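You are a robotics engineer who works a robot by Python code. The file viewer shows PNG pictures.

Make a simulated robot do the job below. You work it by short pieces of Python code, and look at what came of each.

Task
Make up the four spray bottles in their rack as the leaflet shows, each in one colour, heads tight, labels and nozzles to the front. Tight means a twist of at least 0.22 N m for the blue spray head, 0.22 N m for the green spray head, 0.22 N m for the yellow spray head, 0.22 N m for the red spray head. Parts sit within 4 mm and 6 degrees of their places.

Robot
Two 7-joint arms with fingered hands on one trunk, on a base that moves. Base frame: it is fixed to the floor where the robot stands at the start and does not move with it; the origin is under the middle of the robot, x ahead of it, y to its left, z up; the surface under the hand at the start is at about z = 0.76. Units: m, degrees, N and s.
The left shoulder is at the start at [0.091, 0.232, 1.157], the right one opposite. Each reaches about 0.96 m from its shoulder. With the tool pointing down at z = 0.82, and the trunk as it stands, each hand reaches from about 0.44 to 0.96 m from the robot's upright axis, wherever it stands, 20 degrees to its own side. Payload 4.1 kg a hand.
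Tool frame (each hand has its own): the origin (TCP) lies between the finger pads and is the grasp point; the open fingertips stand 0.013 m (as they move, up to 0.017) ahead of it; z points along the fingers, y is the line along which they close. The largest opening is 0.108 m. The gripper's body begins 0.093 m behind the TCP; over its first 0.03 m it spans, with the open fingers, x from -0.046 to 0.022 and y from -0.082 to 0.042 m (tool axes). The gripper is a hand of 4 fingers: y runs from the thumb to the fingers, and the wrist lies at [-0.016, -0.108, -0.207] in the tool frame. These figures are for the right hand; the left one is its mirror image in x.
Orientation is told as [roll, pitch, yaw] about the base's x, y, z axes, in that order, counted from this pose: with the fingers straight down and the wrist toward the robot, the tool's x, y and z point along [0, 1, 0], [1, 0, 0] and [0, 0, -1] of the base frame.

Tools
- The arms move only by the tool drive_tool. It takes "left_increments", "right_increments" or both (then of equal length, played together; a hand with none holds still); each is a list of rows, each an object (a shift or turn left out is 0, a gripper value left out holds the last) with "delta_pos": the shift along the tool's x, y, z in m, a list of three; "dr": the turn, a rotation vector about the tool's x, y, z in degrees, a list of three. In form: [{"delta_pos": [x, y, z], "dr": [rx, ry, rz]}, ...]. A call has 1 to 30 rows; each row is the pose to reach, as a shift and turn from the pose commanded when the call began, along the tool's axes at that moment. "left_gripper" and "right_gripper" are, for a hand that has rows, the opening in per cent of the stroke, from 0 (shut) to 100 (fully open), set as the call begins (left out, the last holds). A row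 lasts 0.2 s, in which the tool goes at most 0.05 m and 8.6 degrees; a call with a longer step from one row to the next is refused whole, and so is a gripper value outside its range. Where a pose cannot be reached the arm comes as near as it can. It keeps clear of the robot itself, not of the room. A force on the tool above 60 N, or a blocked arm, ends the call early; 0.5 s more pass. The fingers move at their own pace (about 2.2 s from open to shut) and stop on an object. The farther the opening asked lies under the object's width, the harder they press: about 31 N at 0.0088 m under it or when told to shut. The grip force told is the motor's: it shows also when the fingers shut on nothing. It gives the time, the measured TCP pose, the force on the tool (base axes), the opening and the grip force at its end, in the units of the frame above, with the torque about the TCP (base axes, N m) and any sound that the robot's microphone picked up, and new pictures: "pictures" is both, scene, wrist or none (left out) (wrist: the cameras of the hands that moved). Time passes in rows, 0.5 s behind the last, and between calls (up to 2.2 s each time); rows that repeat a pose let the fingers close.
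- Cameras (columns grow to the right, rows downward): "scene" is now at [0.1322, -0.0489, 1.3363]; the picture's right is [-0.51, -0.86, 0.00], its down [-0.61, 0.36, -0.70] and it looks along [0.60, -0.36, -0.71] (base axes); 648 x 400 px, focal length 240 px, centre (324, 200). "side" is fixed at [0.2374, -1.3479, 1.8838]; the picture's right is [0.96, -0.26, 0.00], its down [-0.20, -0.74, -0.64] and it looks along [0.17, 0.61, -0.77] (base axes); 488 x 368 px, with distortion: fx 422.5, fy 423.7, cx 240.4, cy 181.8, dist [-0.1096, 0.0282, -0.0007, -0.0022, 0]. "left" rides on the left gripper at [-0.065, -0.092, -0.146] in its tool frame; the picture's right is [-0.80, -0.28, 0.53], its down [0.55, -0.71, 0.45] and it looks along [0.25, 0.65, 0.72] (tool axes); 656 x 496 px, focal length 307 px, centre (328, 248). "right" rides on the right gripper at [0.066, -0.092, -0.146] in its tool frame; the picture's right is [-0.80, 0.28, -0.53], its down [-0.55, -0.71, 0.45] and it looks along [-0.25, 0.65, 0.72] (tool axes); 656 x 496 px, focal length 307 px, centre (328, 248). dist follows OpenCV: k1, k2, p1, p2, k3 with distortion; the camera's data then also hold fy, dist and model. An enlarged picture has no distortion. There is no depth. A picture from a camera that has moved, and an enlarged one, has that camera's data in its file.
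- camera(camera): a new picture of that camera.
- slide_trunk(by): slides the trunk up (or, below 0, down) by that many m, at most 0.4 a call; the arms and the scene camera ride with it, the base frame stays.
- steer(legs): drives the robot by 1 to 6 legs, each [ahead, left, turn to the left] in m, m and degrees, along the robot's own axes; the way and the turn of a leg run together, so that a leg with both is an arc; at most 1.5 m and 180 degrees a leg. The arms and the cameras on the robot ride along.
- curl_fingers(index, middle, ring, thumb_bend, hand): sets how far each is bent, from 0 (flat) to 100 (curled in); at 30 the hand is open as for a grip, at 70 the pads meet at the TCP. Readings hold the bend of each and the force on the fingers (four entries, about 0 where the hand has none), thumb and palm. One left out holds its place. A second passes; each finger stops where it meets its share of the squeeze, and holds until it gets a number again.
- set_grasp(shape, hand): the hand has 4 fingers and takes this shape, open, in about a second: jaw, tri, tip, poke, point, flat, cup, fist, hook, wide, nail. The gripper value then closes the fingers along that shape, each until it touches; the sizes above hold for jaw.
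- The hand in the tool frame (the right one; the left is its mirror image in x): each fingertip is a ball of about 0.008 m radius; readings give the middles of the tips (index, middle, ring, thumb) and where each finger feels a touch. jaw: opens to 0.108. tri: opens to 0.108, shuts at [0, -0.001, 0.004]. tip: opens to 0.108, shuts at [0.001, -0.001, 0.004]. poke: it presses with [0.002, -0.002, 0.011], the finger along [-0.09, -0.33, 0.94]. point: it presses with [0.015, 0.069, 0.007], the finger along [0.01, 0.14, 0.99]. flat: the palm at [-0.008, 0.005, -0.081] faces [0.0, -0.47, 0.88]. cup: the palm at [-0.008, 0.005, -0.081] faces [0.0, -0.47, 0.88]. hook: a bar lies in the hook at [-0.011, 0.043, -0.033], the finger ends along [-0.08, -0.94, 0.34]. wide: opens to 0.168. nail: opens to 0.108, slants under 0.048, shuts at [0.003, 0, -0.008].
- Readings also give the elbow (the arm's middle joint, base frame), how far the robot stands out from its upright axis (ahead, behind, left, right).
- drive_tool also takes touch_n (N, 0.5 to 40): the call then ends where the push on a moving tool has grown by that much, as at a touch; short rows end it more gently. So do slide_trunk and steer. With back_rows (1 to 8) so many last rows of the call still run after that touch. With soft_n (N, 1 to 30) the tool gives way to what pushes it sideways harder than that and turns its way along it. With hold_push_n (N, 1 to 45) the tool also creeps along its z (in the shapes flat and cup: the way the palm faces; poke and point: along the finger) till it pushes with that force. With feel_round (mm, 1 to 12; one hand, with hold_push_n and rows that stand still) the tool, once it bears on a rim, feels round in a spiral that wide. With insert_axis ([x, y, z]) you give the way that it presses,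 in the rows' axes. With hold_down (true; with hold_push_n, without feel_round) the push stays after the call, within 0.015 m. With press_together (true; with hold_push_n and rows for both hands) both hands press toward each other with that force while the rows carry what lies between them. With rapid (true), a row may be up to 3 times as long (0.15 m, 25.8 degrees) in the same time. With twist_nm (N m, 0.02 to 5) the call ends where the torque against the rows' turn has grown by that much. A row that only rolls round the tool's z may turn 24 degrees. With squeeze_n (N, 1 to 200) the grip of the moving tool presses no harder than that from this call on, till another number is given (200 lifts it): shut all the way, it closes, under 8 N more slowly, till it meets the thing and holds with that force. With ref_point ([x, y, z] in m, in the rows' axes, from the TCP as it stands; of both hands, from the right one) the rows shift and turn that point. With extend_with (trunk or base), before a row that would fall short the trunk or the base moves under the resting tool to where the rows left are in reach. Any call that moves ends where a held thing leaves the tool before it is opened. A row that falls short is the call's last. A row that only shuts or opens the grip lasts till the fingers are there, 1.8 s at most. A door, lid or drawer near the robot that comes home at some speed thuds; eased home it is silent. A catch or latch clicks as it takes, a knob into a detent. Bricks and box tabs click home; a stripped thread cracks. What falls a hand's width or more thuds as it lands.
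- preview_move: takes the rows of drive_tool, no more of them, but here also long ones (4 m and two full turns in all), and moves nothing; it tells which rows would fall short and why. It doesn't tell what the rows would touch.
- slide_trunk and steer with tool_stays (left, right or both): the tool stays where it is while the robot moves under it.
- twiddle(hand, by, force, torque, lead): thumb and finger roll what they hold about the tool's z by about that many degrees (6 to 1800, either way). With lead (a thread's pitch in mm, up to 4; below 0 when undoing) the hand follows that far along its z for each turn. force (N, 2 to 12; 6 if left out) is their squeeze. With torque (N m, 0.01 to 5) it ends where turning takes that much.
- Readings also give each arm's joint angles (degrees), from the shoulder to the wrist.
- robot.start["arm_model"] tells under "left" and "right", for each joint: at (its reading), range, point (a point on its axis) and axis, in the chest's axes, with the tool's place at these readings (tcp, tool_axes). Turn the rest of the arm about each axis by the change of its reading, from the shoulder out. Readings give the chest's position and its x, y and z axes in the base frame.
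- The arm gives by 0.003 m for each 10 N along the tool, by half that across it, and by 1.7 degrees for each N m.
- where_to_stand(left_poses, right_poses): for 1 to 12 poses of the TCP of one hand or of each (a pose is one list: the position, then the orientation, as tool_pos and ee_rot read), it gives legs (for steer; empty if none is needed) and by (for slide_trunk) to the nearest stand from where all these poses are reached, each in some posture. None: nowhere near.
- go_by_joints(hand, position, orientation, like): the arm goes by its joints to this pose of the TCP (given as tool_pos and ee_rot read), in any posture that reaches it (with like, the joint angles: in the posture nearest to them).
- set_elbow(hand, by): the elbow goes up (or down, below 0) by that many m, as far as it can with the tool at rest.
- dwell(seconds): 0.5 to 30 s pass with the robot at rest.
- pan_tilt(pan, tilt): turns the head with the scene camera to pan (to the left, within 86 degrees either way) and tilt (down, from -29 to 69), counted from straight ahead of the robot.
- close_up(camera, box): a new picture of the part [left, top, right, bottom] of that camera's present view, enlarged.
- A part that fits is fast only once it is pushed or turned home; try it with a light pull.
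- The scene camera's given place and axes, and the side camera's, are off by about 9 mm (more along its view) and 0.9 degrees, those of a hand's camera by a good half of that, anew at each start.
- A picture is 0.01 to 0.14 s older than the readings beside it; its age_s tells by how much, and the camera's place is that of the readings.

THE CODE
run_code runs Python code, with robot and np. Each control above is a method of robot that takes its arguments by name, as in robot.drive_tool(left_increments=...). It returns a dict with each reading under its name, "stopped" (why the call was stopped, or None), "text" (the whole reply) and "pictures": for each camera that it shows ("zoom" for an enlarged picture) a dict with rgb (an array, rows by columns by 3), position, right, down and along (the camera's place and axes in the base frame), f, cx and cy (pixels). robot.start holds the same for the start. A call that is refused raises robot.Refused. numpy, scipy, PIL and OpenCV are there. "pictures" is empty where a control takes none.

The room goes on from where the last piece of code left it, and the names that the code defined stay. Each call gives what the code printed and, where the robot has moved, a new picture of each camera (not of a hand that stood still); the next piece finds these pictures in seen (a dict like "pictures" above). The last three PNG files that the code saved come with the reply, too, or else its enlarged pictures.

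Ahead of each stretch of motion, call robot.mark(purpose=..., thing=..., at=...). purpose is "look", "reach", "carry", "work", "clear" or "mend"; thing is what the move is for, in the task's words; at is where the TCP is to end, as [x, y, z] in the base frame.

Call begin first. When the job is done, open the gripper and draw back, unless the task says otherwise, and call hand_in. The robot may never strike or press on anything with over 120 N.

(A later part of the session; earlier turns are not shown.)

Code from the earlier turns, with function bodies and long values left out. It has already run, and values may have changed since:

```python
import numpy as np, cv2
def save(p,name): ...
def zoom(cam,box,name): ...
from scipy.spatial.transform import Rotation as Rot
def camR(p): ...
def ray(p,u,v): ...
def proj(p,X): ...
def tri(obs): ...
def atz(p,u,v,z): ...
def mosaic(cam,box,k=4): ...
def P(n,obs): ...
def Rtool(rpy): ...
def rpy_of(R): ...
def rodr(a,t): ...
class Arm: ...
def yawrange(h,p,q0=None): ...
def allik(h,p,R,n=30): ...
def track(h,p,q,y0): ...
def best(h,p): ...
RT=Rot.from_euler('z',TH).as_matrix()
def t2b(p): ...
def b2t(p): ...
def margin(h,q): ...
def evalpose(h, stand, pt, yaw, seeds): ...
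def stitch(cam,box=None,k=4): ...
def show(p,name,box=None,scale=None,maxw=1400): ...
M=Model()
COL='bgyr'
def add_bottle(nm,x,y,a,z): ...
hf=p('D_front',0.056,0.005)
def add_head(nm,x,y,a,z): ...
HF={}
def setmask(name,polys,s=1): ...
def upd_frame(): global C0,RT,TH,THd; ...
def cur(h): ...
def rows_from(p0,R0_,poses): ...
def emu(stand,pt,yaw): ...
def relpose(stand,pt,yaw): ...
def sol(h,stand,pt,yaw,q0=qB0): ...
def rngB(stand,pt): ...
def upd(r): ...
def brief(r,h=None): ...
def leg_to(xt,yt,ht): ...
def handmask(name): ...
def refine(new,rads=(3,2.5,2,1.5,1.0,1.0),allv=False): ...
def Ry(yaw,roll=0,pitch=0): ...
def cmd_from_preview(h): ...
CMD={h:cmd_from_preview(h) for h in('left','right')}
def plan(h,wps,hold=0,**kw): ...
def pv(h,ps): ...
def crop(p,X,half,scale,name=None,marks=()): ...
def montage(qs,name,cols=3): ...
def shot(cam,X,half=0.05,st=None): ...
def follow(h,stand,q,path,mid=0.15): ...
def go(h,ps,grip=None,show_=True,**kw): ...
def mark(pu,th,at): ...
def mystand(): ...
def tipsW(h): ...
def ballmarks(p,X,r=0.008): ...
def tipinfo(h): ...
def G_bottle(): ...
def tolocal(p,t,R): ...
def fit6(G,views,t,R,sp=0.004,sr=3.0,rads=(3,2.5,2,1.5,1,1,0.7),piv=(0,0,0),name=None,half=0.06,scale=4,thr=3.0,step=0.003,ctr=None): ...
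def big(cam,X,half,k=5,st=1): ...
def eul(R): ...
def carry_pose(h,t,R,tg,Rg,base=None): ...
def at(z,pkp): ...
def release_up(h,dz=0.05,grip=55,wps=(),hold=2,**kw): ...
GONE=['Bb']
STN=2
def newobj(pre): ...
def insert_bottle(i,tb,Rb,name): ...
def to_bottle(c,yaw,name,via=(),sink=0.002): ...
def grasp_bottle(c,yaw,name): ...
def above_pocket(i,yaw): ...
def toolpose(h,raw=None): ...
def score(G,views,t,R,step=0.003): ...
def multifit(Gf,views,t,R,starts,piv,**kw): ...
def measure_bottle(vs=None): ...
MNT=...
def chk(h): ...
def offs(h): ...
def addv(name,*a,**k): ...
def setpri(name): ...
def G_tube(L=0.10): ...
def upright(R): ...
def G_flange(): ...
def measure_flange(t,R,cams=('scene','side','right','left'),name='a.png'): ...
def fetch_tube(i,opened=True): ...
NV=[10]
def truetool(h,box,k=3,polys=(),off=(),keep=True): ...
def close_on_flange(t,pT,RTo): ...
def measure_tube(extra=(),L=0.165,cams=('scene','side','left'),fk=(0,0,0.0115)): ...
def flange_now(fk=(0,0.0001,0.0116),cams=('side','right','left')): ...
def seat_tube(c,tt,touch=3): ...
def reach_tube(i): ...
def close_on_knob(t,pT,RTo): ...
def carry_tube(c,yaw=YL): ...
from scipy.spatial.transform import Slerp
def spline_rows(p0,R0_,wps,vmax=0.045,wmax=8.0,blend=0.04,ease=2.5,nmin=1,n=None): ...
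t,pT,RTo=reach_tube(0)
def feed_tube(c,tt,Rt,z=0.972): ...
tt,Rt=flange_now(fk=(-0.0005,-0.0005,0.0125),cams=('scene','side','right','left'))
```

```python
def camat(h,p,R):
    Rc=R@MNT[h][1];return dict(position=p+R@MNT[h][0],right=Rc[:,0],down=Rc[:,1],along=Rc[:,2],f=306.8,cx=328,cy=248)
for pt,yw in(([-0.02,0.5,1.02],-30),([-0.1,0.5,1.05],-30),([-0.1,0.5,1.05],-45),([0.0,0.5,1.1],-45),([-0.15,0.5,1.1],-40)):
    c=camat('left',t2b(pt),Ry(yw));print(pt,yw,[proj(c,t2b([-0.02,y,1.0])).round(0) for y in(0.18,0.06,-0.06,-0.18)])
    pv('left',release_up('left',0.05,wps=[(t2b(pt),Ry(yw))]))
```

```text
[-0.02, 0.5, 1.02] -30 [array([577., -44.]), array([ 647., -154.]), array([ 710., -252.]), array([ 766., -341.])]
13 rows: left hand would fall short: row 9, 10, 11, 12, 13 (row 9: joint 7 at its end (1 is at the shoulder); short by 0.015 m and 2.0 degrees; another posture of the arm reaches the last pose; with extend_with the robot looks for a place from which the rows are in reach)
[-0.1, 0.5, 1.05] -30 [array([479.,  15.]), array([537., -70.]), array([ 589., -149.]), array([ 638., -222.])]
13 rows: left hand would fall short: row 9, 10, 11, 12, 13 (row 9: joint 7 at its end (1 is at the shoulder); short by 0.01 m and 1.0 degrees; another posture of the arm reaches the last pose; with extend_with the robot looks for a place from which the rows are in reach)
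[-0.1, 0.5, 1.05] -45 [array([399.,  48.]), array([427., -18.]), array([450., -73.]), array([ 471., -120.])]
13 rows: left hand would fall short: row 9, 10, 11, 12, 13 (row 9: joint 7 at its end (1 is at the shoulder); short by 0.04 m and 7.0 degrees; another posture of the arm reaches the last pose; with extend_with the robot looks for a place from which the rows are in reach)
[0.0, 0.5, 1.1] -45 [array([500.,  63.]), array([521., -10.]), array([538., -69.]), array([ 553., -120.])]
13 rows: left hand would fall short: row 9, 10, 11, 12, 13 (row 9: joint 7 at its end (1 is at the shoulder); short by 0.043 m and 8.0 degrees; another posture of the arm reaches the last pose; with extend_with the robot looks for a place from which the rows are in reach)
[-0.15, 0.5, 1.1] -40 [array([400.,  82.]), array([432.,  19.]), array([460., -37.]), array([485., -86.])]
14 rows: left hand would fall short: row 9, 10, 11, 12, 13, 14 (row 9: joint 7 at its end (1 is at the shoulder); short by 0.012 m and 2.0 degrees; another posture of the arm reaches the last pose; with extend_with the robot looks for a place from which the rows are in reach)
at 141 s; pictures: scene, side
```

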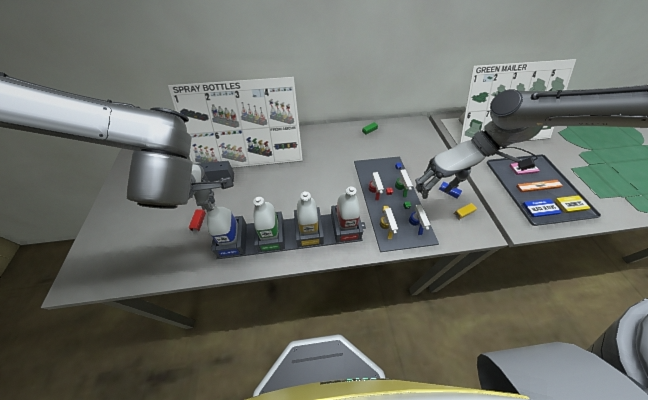

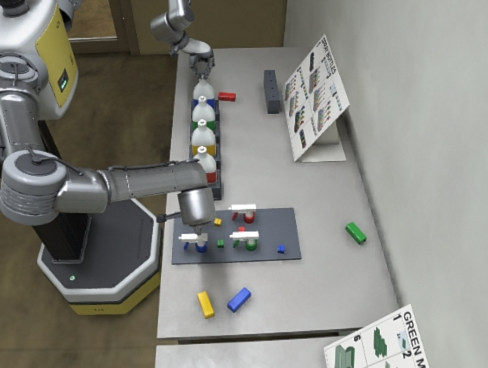

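```python
cr=M.p('D_cr',0.0175,0.002);cz=M.p('D_cz',0.026,0.003);pr_=M.p('D_pr',0.004,0.001);pl=M.p('D_pl',0.009,0.002);pz=M.p('D_pz',0.0607,0.002)
for c in COL:
    fr=HF[c];M.box('D%s.col'%c,fr,[-cr,-cr,0.001],[cr,cr,cz],cr);M.prims[-1]['axis']=2
    M.circ('D%s.ct'%c,fr,[0,0,cz],cr,'far');M.circ('D%s.cb'%c,fr,[0,0,0],cr,'near')
    M.box('D%s.pin'%c,fr,[-hf-pl,-pr_,pz-pr_],[-hf,pr_,pz+pr_],pr_,skipbottom=False);M.prims[-1]['axis']=0
src2=open('ba.py').read().replace("                for ax in range(3):\n","                for ax in range(3):\n                    if pr.get('axis',ax)!=ax:continue\n").replace("if pr['k']!='box' or any(","if pr['k']!='box' or 'axis' in pr or any(").replace("if n<2:continue","if n<2 and 'axis' not in pr:continue\n                            n=max(n,3)").replace("np.linspace(0.0025/ln,1-0.0025/ln,min(n,24))","np.linspace(min(0.25,0.0025/ln),1-min(0.25,0.0025/ln),min(n,24))")
open('ba.py','w').write(src2);exec(src2);M.__class__=Model
NV[0]+=1;addv('right9','right',[110,200,345,420],5)
hv=['right9','right8','right1','scene0','scene1','scene2','side0','left4']
refine(hv,rads=(3,2,1.5,1,1));upd_frame();M.rep('D','T_z')
show(M.draw('right9'),'a.png',maxw=1200)
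montage([crop(M.cam(k),np.array([M['Db_x'],M['Db_y'],0.8])+RT@[-0.02,0,0],0.055,6) for k in('scene0','side0')],'b.png')
```

```text
scene0 n=1064 med=0.20px; side0 n=943 med=0.23px; left0 n=127 med=0.30px; right0 n=414 med=0.30px; scene1 n=1026 med=0.17px; left1 n=350 med=0.09px; right1 n=443 med=0.18px; left2 n=76 med=0.22px; right2 n=72 med=0.52px; right3 n=184 med=0.28px; scene2 n=989 med=0.17px; right4 n=274 med=0.26px; left3 n=93 med=0.22px; scene3 n=734 med=0.18px; right5 n=149 med=0.22px; scene4 n=886 med=0.16px; right6 n=434 med=0.43px; right7 n=421 med=0.20px; scene5 n=752 med=0.16px; right8 n=319 med=0.37px; left4 n=649 med=0.31px; left11 n=78 med=0.39px; left12 n=62 med=0.28px; left13 n=53 med=0.39px; right9 n=142 med=0.39px; left0(pt) n=18 med=0.89px; scene0(pt) n=90 med=1.58px; right0(pt) n=50 med=1.01px; side0(pt) n=58 med=0.76px
T_z=765.01(1.28), D_back=19.65(0.10), D_front=54.84(0.11), D_hw=8.83(0.05), D_z1=68.45(0.32), D_z0=52.77(0.33), Db_x=312.50(0.55), Db_y=-678.06(0.53), Db_a=-12.54(0.10), D_bev=0.25(0.20), Dg_x=459.14(0.55), Dg_y=-710.55(0.52), Dg_a=-12.53(0.12), Dy_x=334.26(0.54), Dy_y=-580.36(0.53), Dy_a=-12.47(0.11), Dr_x=480.79(0.53), Dr_y=-612.86(0.51), Dr_a=-12.52(0.11), D_cr=17.70(0.05), D_cz=28.38(0.39), D_pr=3.77(0.06), D_pl=9.00(2.00), D_pz=61.51(0.33)
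at 141 s; pictures: a.png, b.png
```

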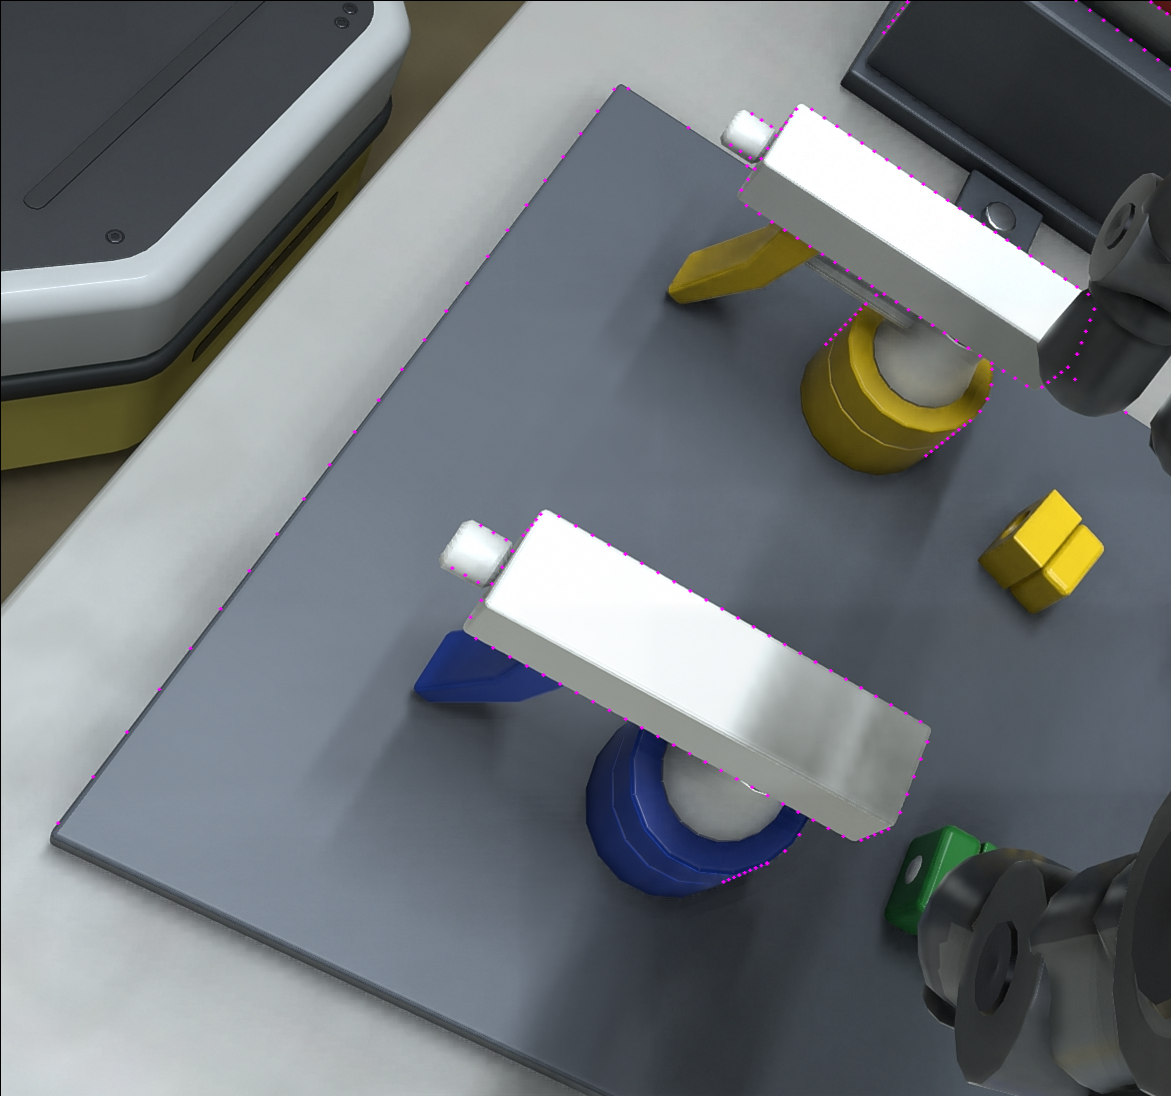

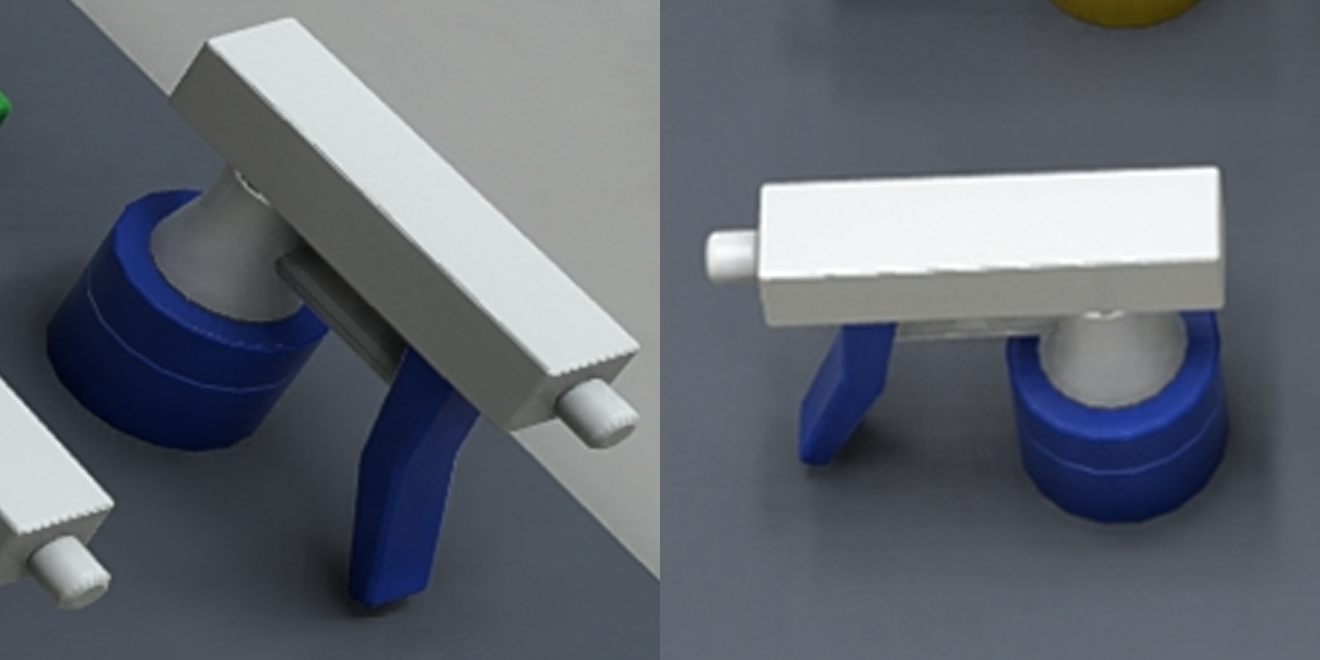

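```python
tgt=t2b([0.06,0.52,1.02]);ps=release_up('left',0.05,wps=[(tgt,Ry(15))],blend=0.025);assert pv('left',ps)
mark('clear','tube',tgt);r=go('left',ps,grip=50)
HB=dict(back=0.0197,front=0.0549,hw=0.0089,z0=0.0527,z1=0.0685,cr=0.0177,cz=0.0284,pr=0.0038,pl=0.009,pz=0.061)
def G_head(cover=False):
    G=Model();fr=G.frame(0,0,0,0);h=HB
    G.box('bar.b',fr,[-h['front'],-h['hw'],h['z0']],[h['back'],h['hw'],h['z1']],0.0003,skipbottom=False)
    G.box('col.c',fr,[-h['cr'],-h['cr'],0.0],[h['cr'],h['cr'],h['cz']],h['cr']);G.prims[-1]['axis']=2
    G.circ('col.t',fr,[0,0,h['cz']],h['cr'],'far');G.circ('col.b',fr,[0,0,0],h['cr'],'near')
    G.box('pin.p',fr,[-h['front']-h['pl'],-h['pr'],h['pz']-h['pr']],[-h['front'],h['pr'],h['pz']+h['pr']],h['pr'],skipbottom=False);G.prims[-1]['axis']=0
    return G
ZG=0.0626   # TCP above the collar's lower edge
def head0(c):return np.array([M['D%s_x'%c],M['D%s_y'%c],M['T_z']])
for c in COL:print(c,b2t(head0(c)))
tgt=head0('b')+RT@[-0.012,0,ZG];mark('reach','blue spray head',tgt)
r=upd(robot.set_grasp(shape='jaw',hand='right'));CMD['right']=cmd_from_preview('right')
ps=plan('right',[(tgt+[0,0,0.04],Ry(90)),(tgt,Ry(90))],vmax=0.035,blend=0.03,ease=3);assert pv('right',ps)
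r=go('right',ps,grip=40);chk('right');tipinfo('right')
pT,RTo,cr_=truetool('right',[0,60,420,496],3)
print('head axis in tool',RTo.T@(head0('b')-pT));show(M.draw('right%d'%NV[0]),'a.png',maxw=1100)
```

```text
14 rows: every row is in reach
t=146.4 stopped=None
 left T=[0.0616 0.5196 1.0209] rpy'=[ 0.1  0.  14.9] F=[-0.3, -0.4, -0.4] Tq=[0.0, -0.03, -0.02] w=0.0539 g=0.0 q=[  96.   99. -121.   93.  -94.   29. -145.]
 left joints allow a turn about the tool's z of: [0.0, -330.0]
 err mm [ 1.6 -0.4  0.9] deg [ 0.1   0.03 -0.11]
b [-0.0101 -0.4104  0.765 ]
g [ 0.1401 -0.4104  0.765 ]
y [-0.0099 -0.3103  0.765 ]
r [ 0.1401 -0.3103  0.765 ]
7 rows: every row is in reach
t=149.2 stopped=None
 right T=[-0.0223 -0.4106  0.8268] rpy'=[ 0.1 -0.1 89.9] F=[0.2, 0.1, 0.3] Tq=[0.03, 0.02, -0.01] w=0.0406 g=0.1 q=[ 64.  77. -97. 102. 134. -38. -87.]
 right joints allow a turn about the tool's z of: [70.0, -160.0]
 err mm [-0.3 -0.2 -0.8] deg [ 0.1   0.1  -0.11]
 cam-cmd [ 0.7 -0.2 -1.2] [-0.19  0.02  0.14] read-cmd [-0.3 -0.2 -0.8] [ 0.1   0.1  -0.11]
 tips [[0.0074, 0.0289, 0.0043], [-0.0099, 0.0289, 0.0031], [-0.0281, 0.03, 0.0], [-0.0019, -0.0277, 0.0032]] ff [0.0, 0.0, 0.0, 0.0, 0.1, 0.0] bend [54.0, 54.0, 54.0, 55.0]
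 located right15 n 212 off mm [ 0.7 -0.  -0.7] true-cmd [ 0.9 -0.2 -0.3] sd [0.3 0.2 0.3]
head axis in tool [-0.0112  0.0003  0.0623]
at 149 s; pictures: scene, right, left, side, a.png
```

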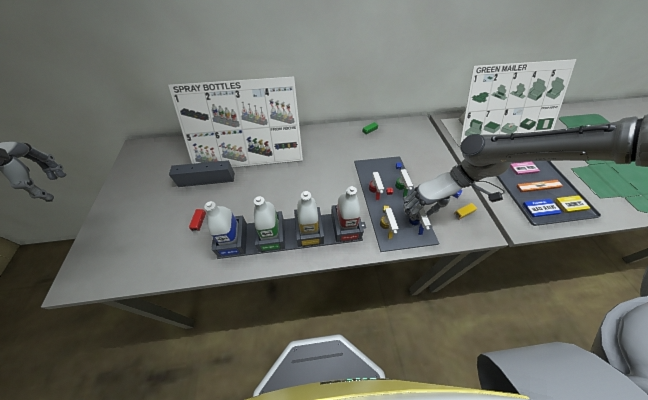

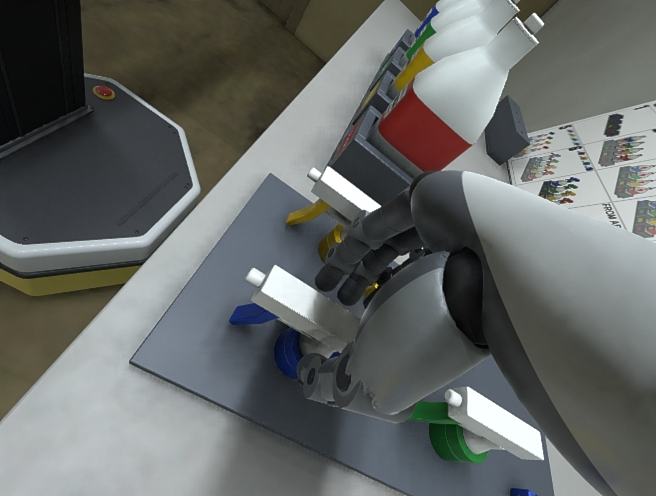

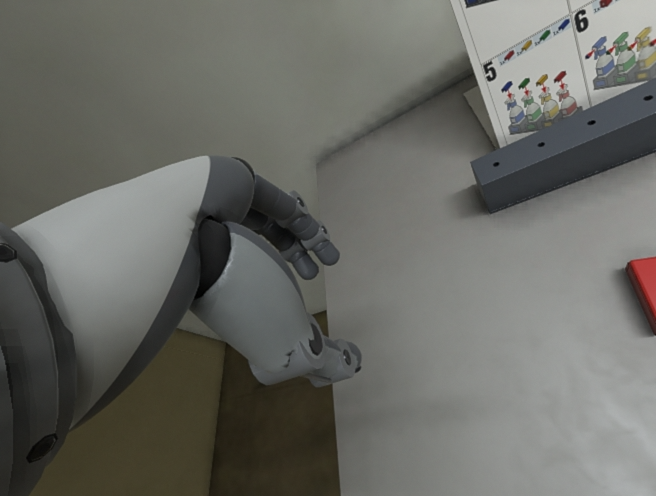

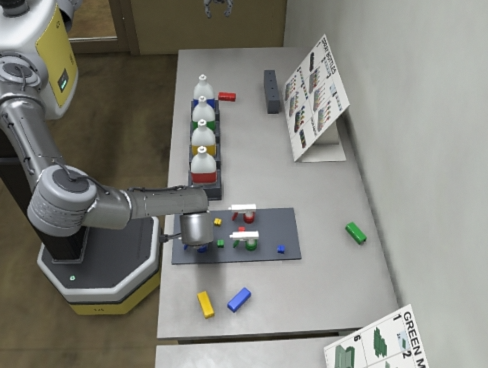

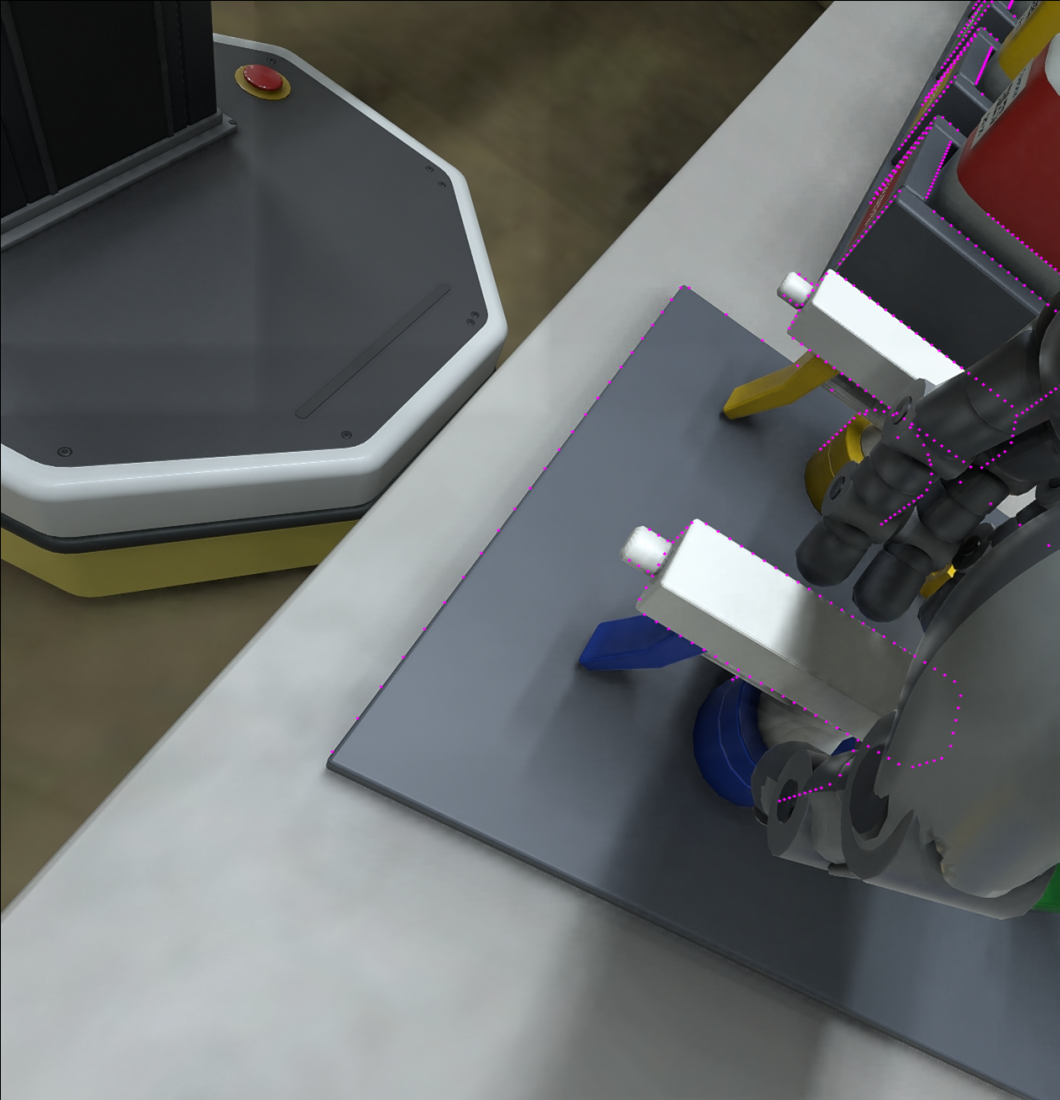

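```python
r=go('right',[CMD['right']]*7,grip=0,squeeze_n=25);tipinfo('right');GONE.append('Db')
AX=np.array([-0.0112,0.0003,0.0623])
def head_tcp(xy,z,yaw,ax=AX):
    R=Ry(yaw);return np.array([xy[0],xy[1],z])-R@ax,R
p0,R0_=CMD['right'];m=M.X('Pb')
for y0 in(200,240):
    wp=[(p0+[0,0,0.2],R0_),head_tcp(m,0.985,90),head_tcp(m,0.985,150),head_tcp(m,0.985,y0),head_tcp(m,0.945,y0)]+[head_tcp(m,0.945,y) for y in np.arange(y0-20,-101,-20)]
    pv('right',wp)
```

```text
t=152.3 stopped=None
 right T=[-0.0222 -0.4105  0.8269] rpy'=[ 0.  -0.1 89.9] F=[-0.2, 0.7, -0.1] Tq=[0.01, -0.03, 0.02] w=0.011 g=25.0 q=[ 64.  77. -97. 102. 134. -38. -87.]
 left_mean force: [0.08, 0.23, -0.13]
 right_mean force: [0.03, 0.24, 0.15]
 right_touch: [[0.0077, 0.0085, 0.0042], [-0.0101, 0.0073, 0.0035], [-0.0278, 0.0063, 0.0004], [0.0005, -0.0094, 0.003]]
 right joints allow a turn about the tool's z of: [70.0, -160.0]
 err mm [-0.2 -0.2 -0.7] deg [ 0.1  -0.   -0.11]
 tips [[0.0079, 0.0124, 0.0045], [-0.0103, 0.0133, 0.0035], [-0.0279, 0.0102, 0.0009], [0.0, -0.0144, 0.0029]] ff [14.1, 6.6, 3.9, 0.1, 24.2, 0.0] bend [66.0, 67.0, 67.0, 64.0]
20 rows: right hand would fall short: row 20 (row 20: the arm would meet the robot's body; short by 0.002 m and 14.0 degrees; no clear posture reaches the last pose from here; it does with the base 0.1 m ahead and 0.0 to the left; it does with the tool turned by [14.0, -6.0, 0.0] degrees about the base axes; with extend_with the robot looks for a place from which the rows are in reach)
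22 rows: right hand would fall short: row 4, 5, 6, 7, 14, 15, 16, 17, 18, 19, 20, 21, 22 (row 4: the arm would meet the robot's body; short by 0.007 m and 37.0 degrees; no clear posture reaches the last pose from here; it does with the base 0.1 m ahead and 0.0 to the left; it does with the tool turned by [14.0, -6.0, 0.0] degrees about the base axes; with extend_with the robot looks for a place from which the rows are in reach)
at 152 s; pictures: scene, right, side
```

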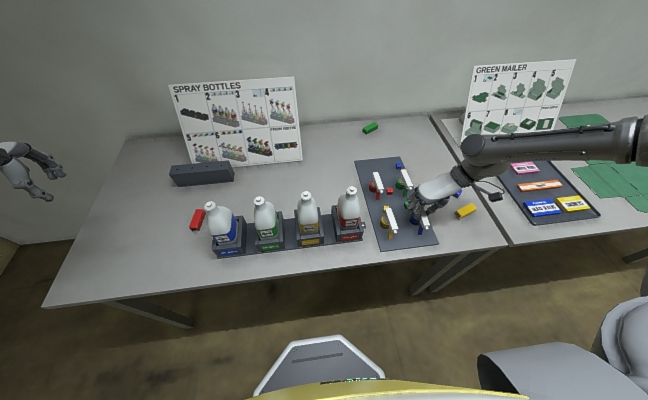

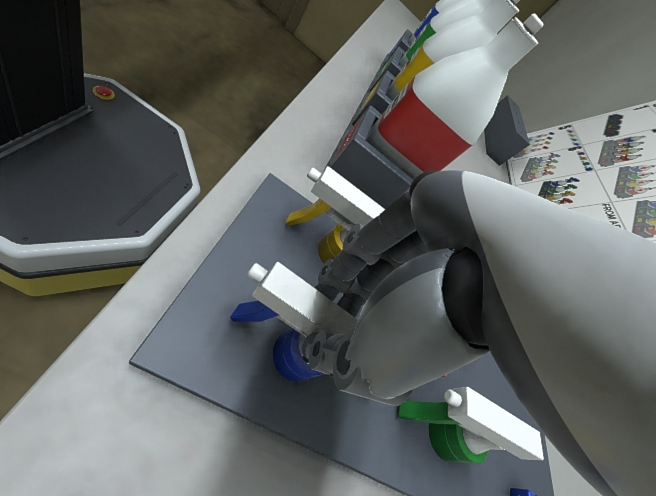

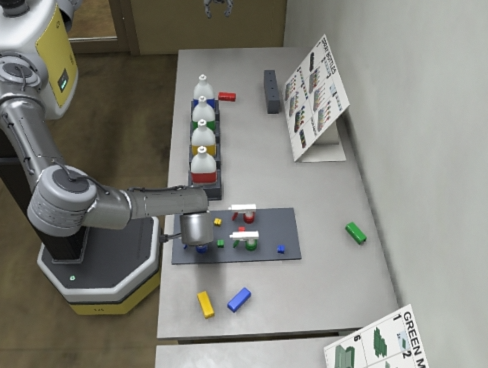

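```python
p0,R0_=CMD['right'];m=M.X('Pb');tg=head_tcp(m,0.974,180)
ps=plan('right',[(p0+[0,0,0.1],R0_),(t2b([-0.015,-0.30,1.06]),Ry(100)),head_tcp(m+RT@[0,-0.03,0],0.997,180),tg],blend=[0.05,0.06,0.02,0],ease=3.5)
assert pv('right',ps);mark('carry','blue spray head',tg[0]);r=go('right',ps);chk('right');tipinfo('right')
def Rz(a):return RT@Rot.from_euler('z',a,degrees=True).as_matrix()
def measure_head(ax=None,rel=90,cams=('scene','side'),loc=True,name='a.png',box=[0,60,440,496]):
    ax=AX if ax is None else ax
    if loc:pT,RTo,cr_=truetool('right',box,3,polys=[[(235,265),(275,255),(370,320),(340,400),(265,385),(225,330)]])
    else:pT,RTo=toolpose('right');cr_=shot('right',pT,0.06,STN)
    t=pT+RTo@ax;R=RTo@Ry(rel).T@RT;cr_=dict(cr_)
    vs=[cr_]+[big(cam,t+[0,0,0.03],0.06,6,STN) for cam in cams]
    t,R=multifit(G_head,vs,t,R,[(0,0,0,a,b,0) for a,b in((0,0),(2,0),(-2,0),(0,2),(0,-2))],piv=(0,0,0.06),sp=0.002,sr=(3,3,3),rads=(2,1.5,1,1),name=name,half=0.07,scale=4,ctr=(0,0,0.025))
    print('collar',b2t(t),eul(R),'in tool',RTo.T@(t-pT));return t,R,pT,RTo
th,Rh,pT,RTo=measure_head();print(b2t(m))
```

```text
21 rows: every row is in reach
t=157.8 stopped=None
 right T=[0.0014 0.1706 1.0337] rpy'=[  0.    0.  179.8] F=[-0.3, -0.8, 0.1] Tq=[-0.01, -0.02, -0.02] w=0.0109 g=24.5 q=[  98.   -3.  -76.   50.  129.  -99. -107.]
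 right_touch: [[0.0077, 0.0087, 0.0042], [-0.0104, 0.0068, 0.0039], [-0.0262, 0.006, -0.0001], [0.0001, -0.0104, 0.0027]]
 right joints allow a turn about the tool's z of: [100.0, -30.0]
 err mm [ 1.3  1.2 -2.6] deg [ 0.    0.   -0.21]
 cam-cmd [ 1.7  1.  -0.1] [-0.02 -0.17 -0.14] read-cmd [ 1.3  1.2 -2.6] [ 0.    0.   -0.21]
 tips [[0.0079, 0.0124, 0.0045], [-0.0103, 0.0133, 0.0035], [-0.0275, 0.0105, 0.0003], [0.0, -0.0144, 0.0029]] ff [13.5, 6.2, 3.6, 0.1, 23.1, 0.1] bend [66.0, 67.0, 68.0, 64.0]
 located right16 n 180 off mm [-0.7  0.5  0.8] true-cmd [ 1.9  1.2 -1.3] sd [0.3 0.3 0.3]
 scores [190, 190, 190, 189, 184]
 fit n [81, 85, 93] med 0.53 shift mm [ 0.1 -0.   0. ] rot [ 0.   0.1 -0.1] sd [0.1 0.1 0.1] [0.2 0.2 0.2]
collar [0.004  0.1832 0.9732] [-0.57 -1.33 85.24] in tool [-0.0126 -0.0018  0.0619]
[-0.0003  0.1806  0.9554]
at 158 s; pictures: scene, right, side, a.png
```

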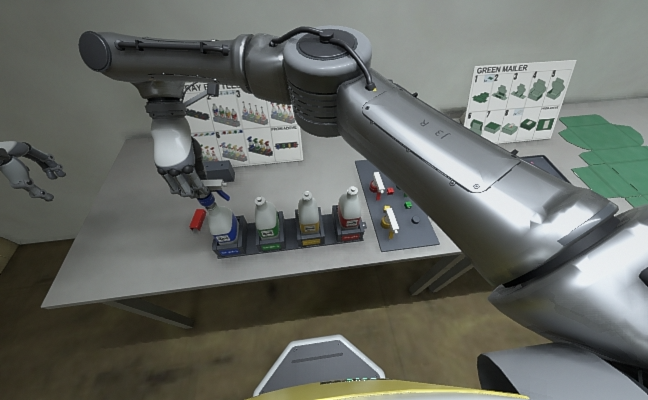

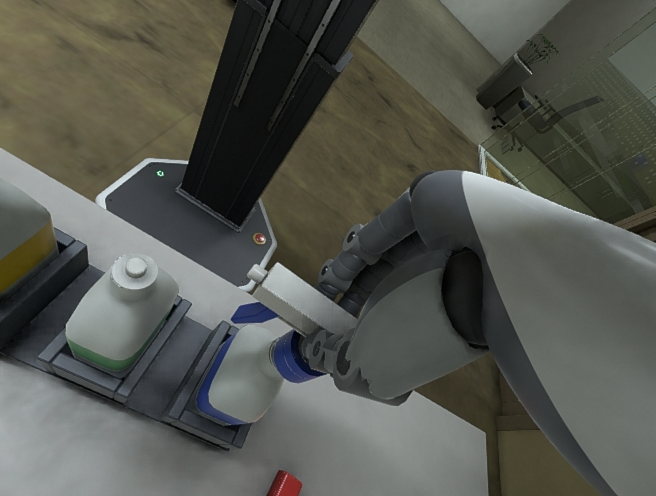

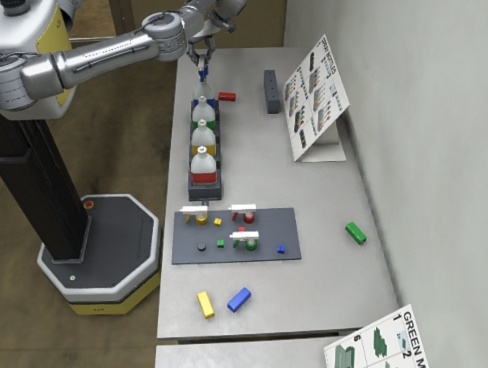

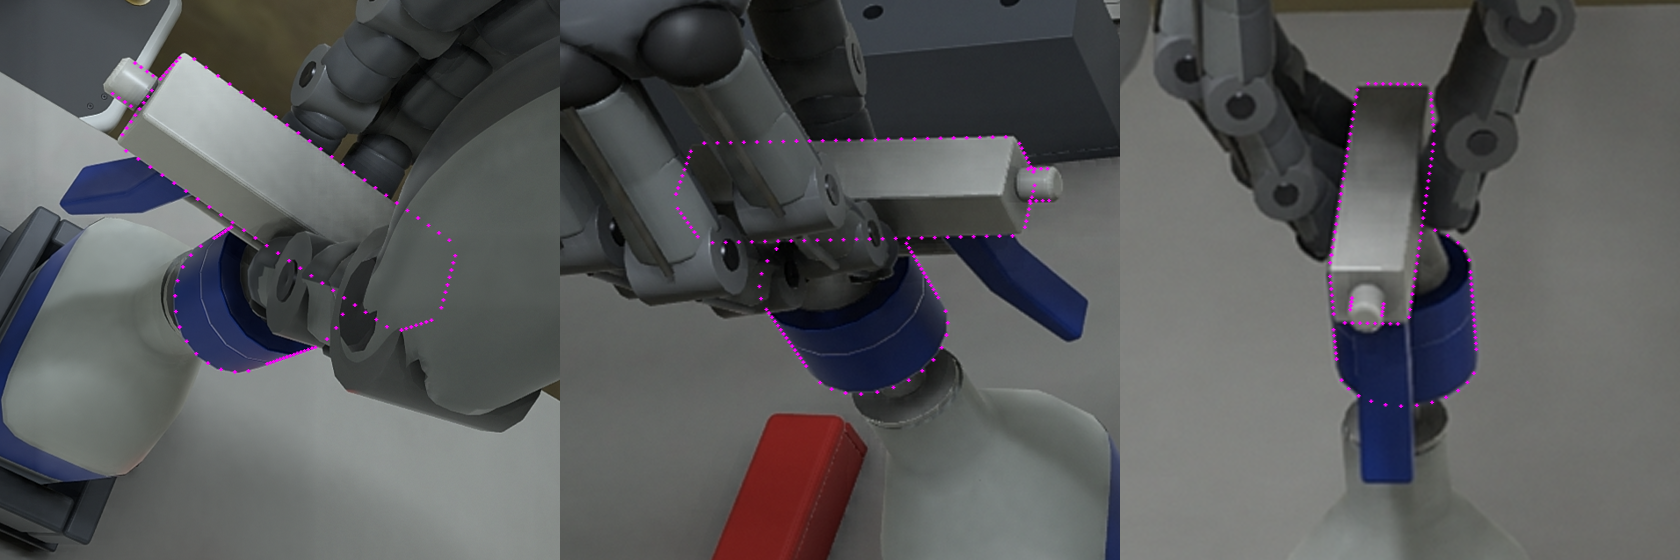

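```python
def G_neck():
    G=G_flange();fr=G.frame(0,0,0,0);G.box('nk.c',fr,[-0.0135,-0.0135,-0.016],[0.0135,0.0135,-0.002],0.0135);G.prims[-1]['axis']=2;return G
NECK={}
for c in COL:
    X=M.X('P'+c)+[0,0,0.002];vs=[shot(cam,X,0.025,STN) for cam in('scene','side')]
    t,R=fit6(G_neck(),vs,X,RT,sp=(0.001,0.001,0.0004),sr=(0.3,0.3,0.01),rads=(1.5,1,0.7));NECK[c]=t;print(c,b2t(t))
NECK['b']=(NECK['b']+M.X('Pb')+[0,0,0.002])/2
def head_goal(th,Rh,xy,z,base=None):return carry_pose('right',th,Rh,[xy[0],xy[1],z],upright(Rh),base)
g=head_goal(th,Rh,NECK['b'],0.9615);p0,R0_=CMD['right'];a=head_goal(th,Rh,NECK['b'],0.971)
ps=[a]+[(a[0]+(g[0]-a[0])*u,g[1]) for u in(0.5,0.87,1)]
r=go('right',ps);chk('right')
AX=RTo.T@(th-pT);th,Rh,pT,RTo=measure_head(rel=94.6);print(b2t(NECK['b']))
```

```text
fit n [28, 36] med 1.36 shift mm [ 0.2 -0.3  0.4] rot [-0.   0.1  0. ] sd [0.2 0.2 0.3] [0.3 0.3 0. ]
b [-0.      0.1803  0.9578]
 fit n [64, 64] med 0.71 shift mm [-0.1  0.4  0.5] rot [-0.1  0.1 -0. ] sd [0.1 0.1 0.2] [0.3 0.3 0. ]
g [0.0001 0.0603 0.9579]
 fit n [62, 63] med 0.64 shift mm [1.6 0.2 0.6] rot [-0.1  0.2 -0. ] sd [0.1 0.1 0.2] [0.3 0.3 0. ]
y [ 0.0009 -0.0595  0.958 ]
 fit n [58, 63] med 0.55 shift mm [ 0.5 -0.6  0.5] rot [0.  0.1 0. ] sd [0.1 0.1 0.2] [0.3 0.3 0. ]
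r [ 0.0012 -0.1808  0.958 ]
t=159.1 stopped=None
 right T=[-0.0022  0.1665  1.0249] rpy'=[  1.3  -0.9 179.7] F=[-0.4, 0.0, 0.4] Tq=[0.04, 0.02, 0.02] w=0.0109 g=24.4 q=[  98.   -4.  -77.   48.  130.  -99. -107.]
 right_touch: [[0.0075, 0.0091, 0.0036], [-0.0095, 0.0068, 0.0049], [-0.0271, 0.0059, 0.0006], [-0.0002, -0.0101, 0.0033]]
 right joints allow a turn about the tool's z of: [100.0, -20.0]
 err mm [ 1.1 -1.5 -0.1] deg [-0.02  0.23 -0.3 ]
 cam-cmd [ 1.4 -1.4 -0.5] [-0.11  0.1  -0.12] read-cmd [ 1.1 -1.5 -0.1] [-0.02  0.23 -0.3 ]
 located right17 n 174 off mm [-0.1  0.5 -0.1] true-cmd [ 2.  -0.9 -0.8] sd [0.3 0.3 0.3]
 scores [177, 176, 176, 176, 176]
 fit n [81, 88, 101] med 0.70 shift mm [-0. -0.  0.] rot [ 0. -0.  0.] sd [0.1 0.1 0.1] [0.2 0.2 0.2]
collar [-0.0003  0.1784  0.962 ] [ 0.22  0.37 85.44] in tool [-0.0127 -0.0017  0.0618]
[-0.0001  0.1805  0.9576]
at 159 s; pictures: scene, right, side, a.png
```

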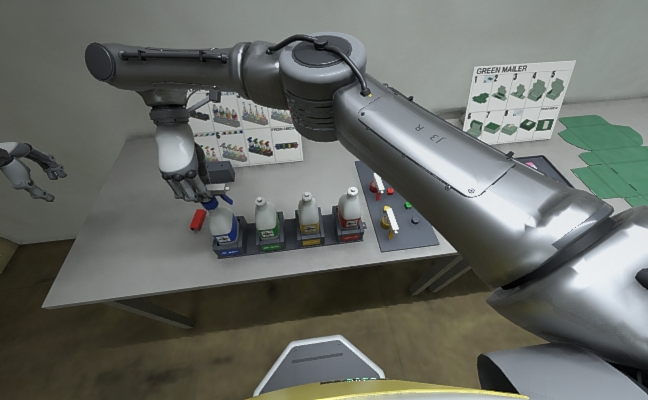

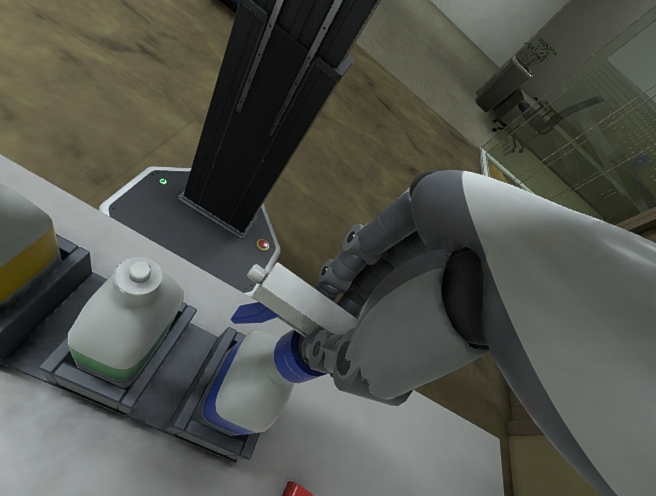

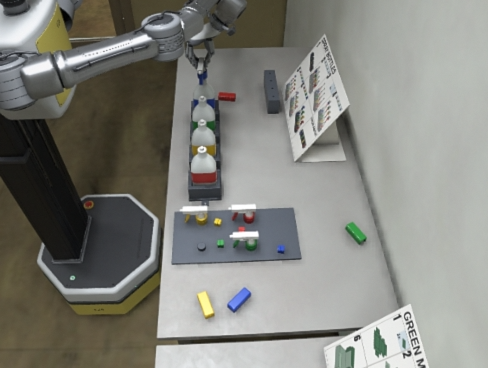

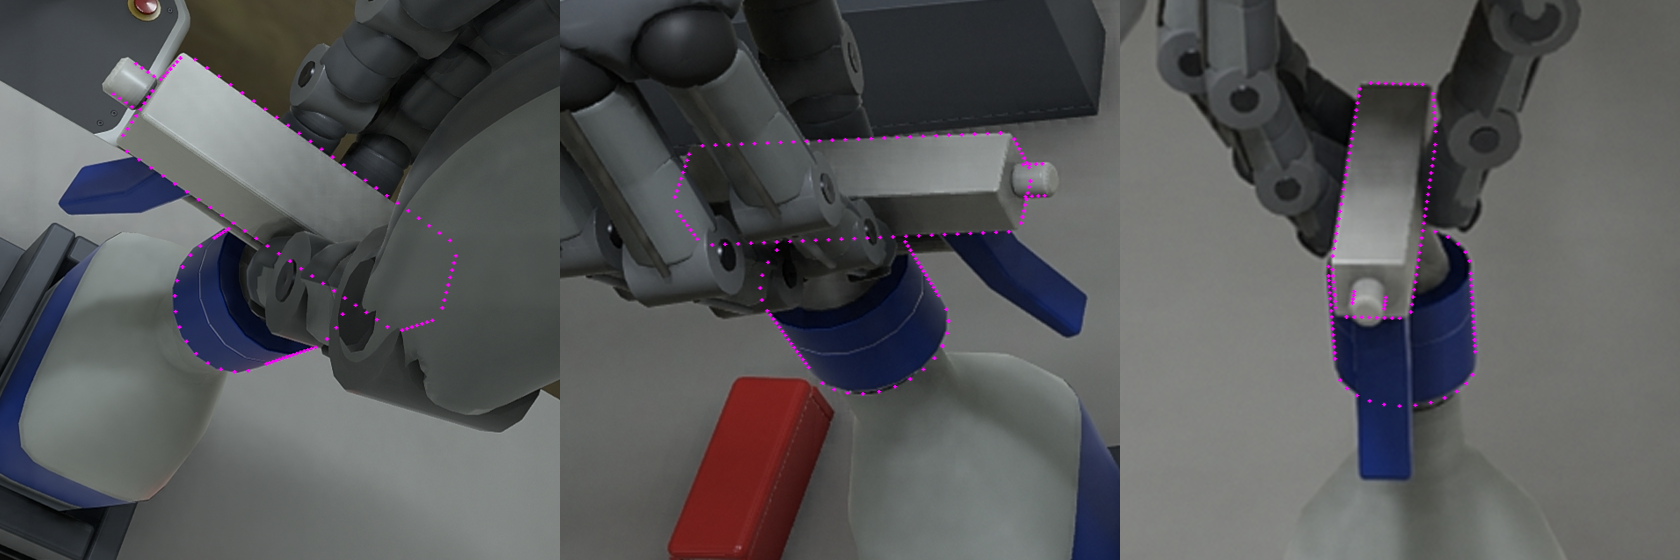

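```python
p0,R0_=CMD['right'];d=(NECK['b']-th)*[0.75,0.75,0]
ps=[(p0+d+[0,0,z-th[2]],R0_) for z in(0.9615,0.959,0.956,0.953,0.950,0.947,0.944,0.941,0.938)]
mark('carry','blue spray head',ps[-2][0]);r=go('right',ps,touch_n=5);chk('right');tipinfo('right')
th,Rh,pT,RTo=measure_head(rel=94.6)
```

```text
t=161.3 stopped=stopped in row 9 (right hand): the force on the tool changed by as much as was asked; the commanded pose now lies on the row's line, as far along as the tool got
 right T=[-0.0014  0.1704  1.0082] rpy'=[  1.2  -0.8 179.7] F=[-0.7, 0.7, 1.8] Tq=[0.05, -0.05, 0.04] w=0.0109 g=24.7 q=[  96.   -6.  -77.   46.  128.  -99. -108.]
 right_touch: [[0.0109, 0.0074, 0.0037], [-0.0089, 0.0077, 0.0043], [-0.0267, 0.0071, 0.0003], [0.0, -0.0112, 0.0035]]
 right joints allow a turn about the tool's z of: [100.0, -20.0]
 stopped in row 9 (right hand): the force on the tool changed by as much as was asked; the commanded pose now lies on the row's line, as far along as the tool got
 err mm [1.8 0.8 7.3] deg [ 0.08  0.13 -0.3 ]
 cam-cmd [0.8 1.7 0.8] [ 0.03  0.07 -0.14] read-cmd [ 1.5  0.8 -0.2] [ 0.09  0.13 -0.31]
 tips [[0.0114, 0.0121, 0.0032], [-0.009, 0.0123, 0.0038], [-0.0274, 0.0123, 0.0005], [0.0006, -0.0156, 0.0026]] ff [14.2, 5.7, 4.6, 0.0, 24.6, 0.1] bend [66.0, 67.0, 67.0, 63.0]
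 located right18 n 166 off mm [-0.4  0.8 -0.4] true-cmd [1.8 1.7 0.3] sd [0.3 0.3 0.3]
 scores [202, 202, 201, 201, 200]
 fit n [80, 82, 107] med 0.45 shift mm [ 0. -0. -0.] rot [-0.  0. -0.] sd [0.1 0.1 0.1] [0.2 0.2 0.2]
collar [0.0002 0.1815 0.9467] [ 0.1   0.12 88.24] in tool [-0.0116 -0.002   0.0618]
at 161 s; pictures: scene, right, side, a.png
```

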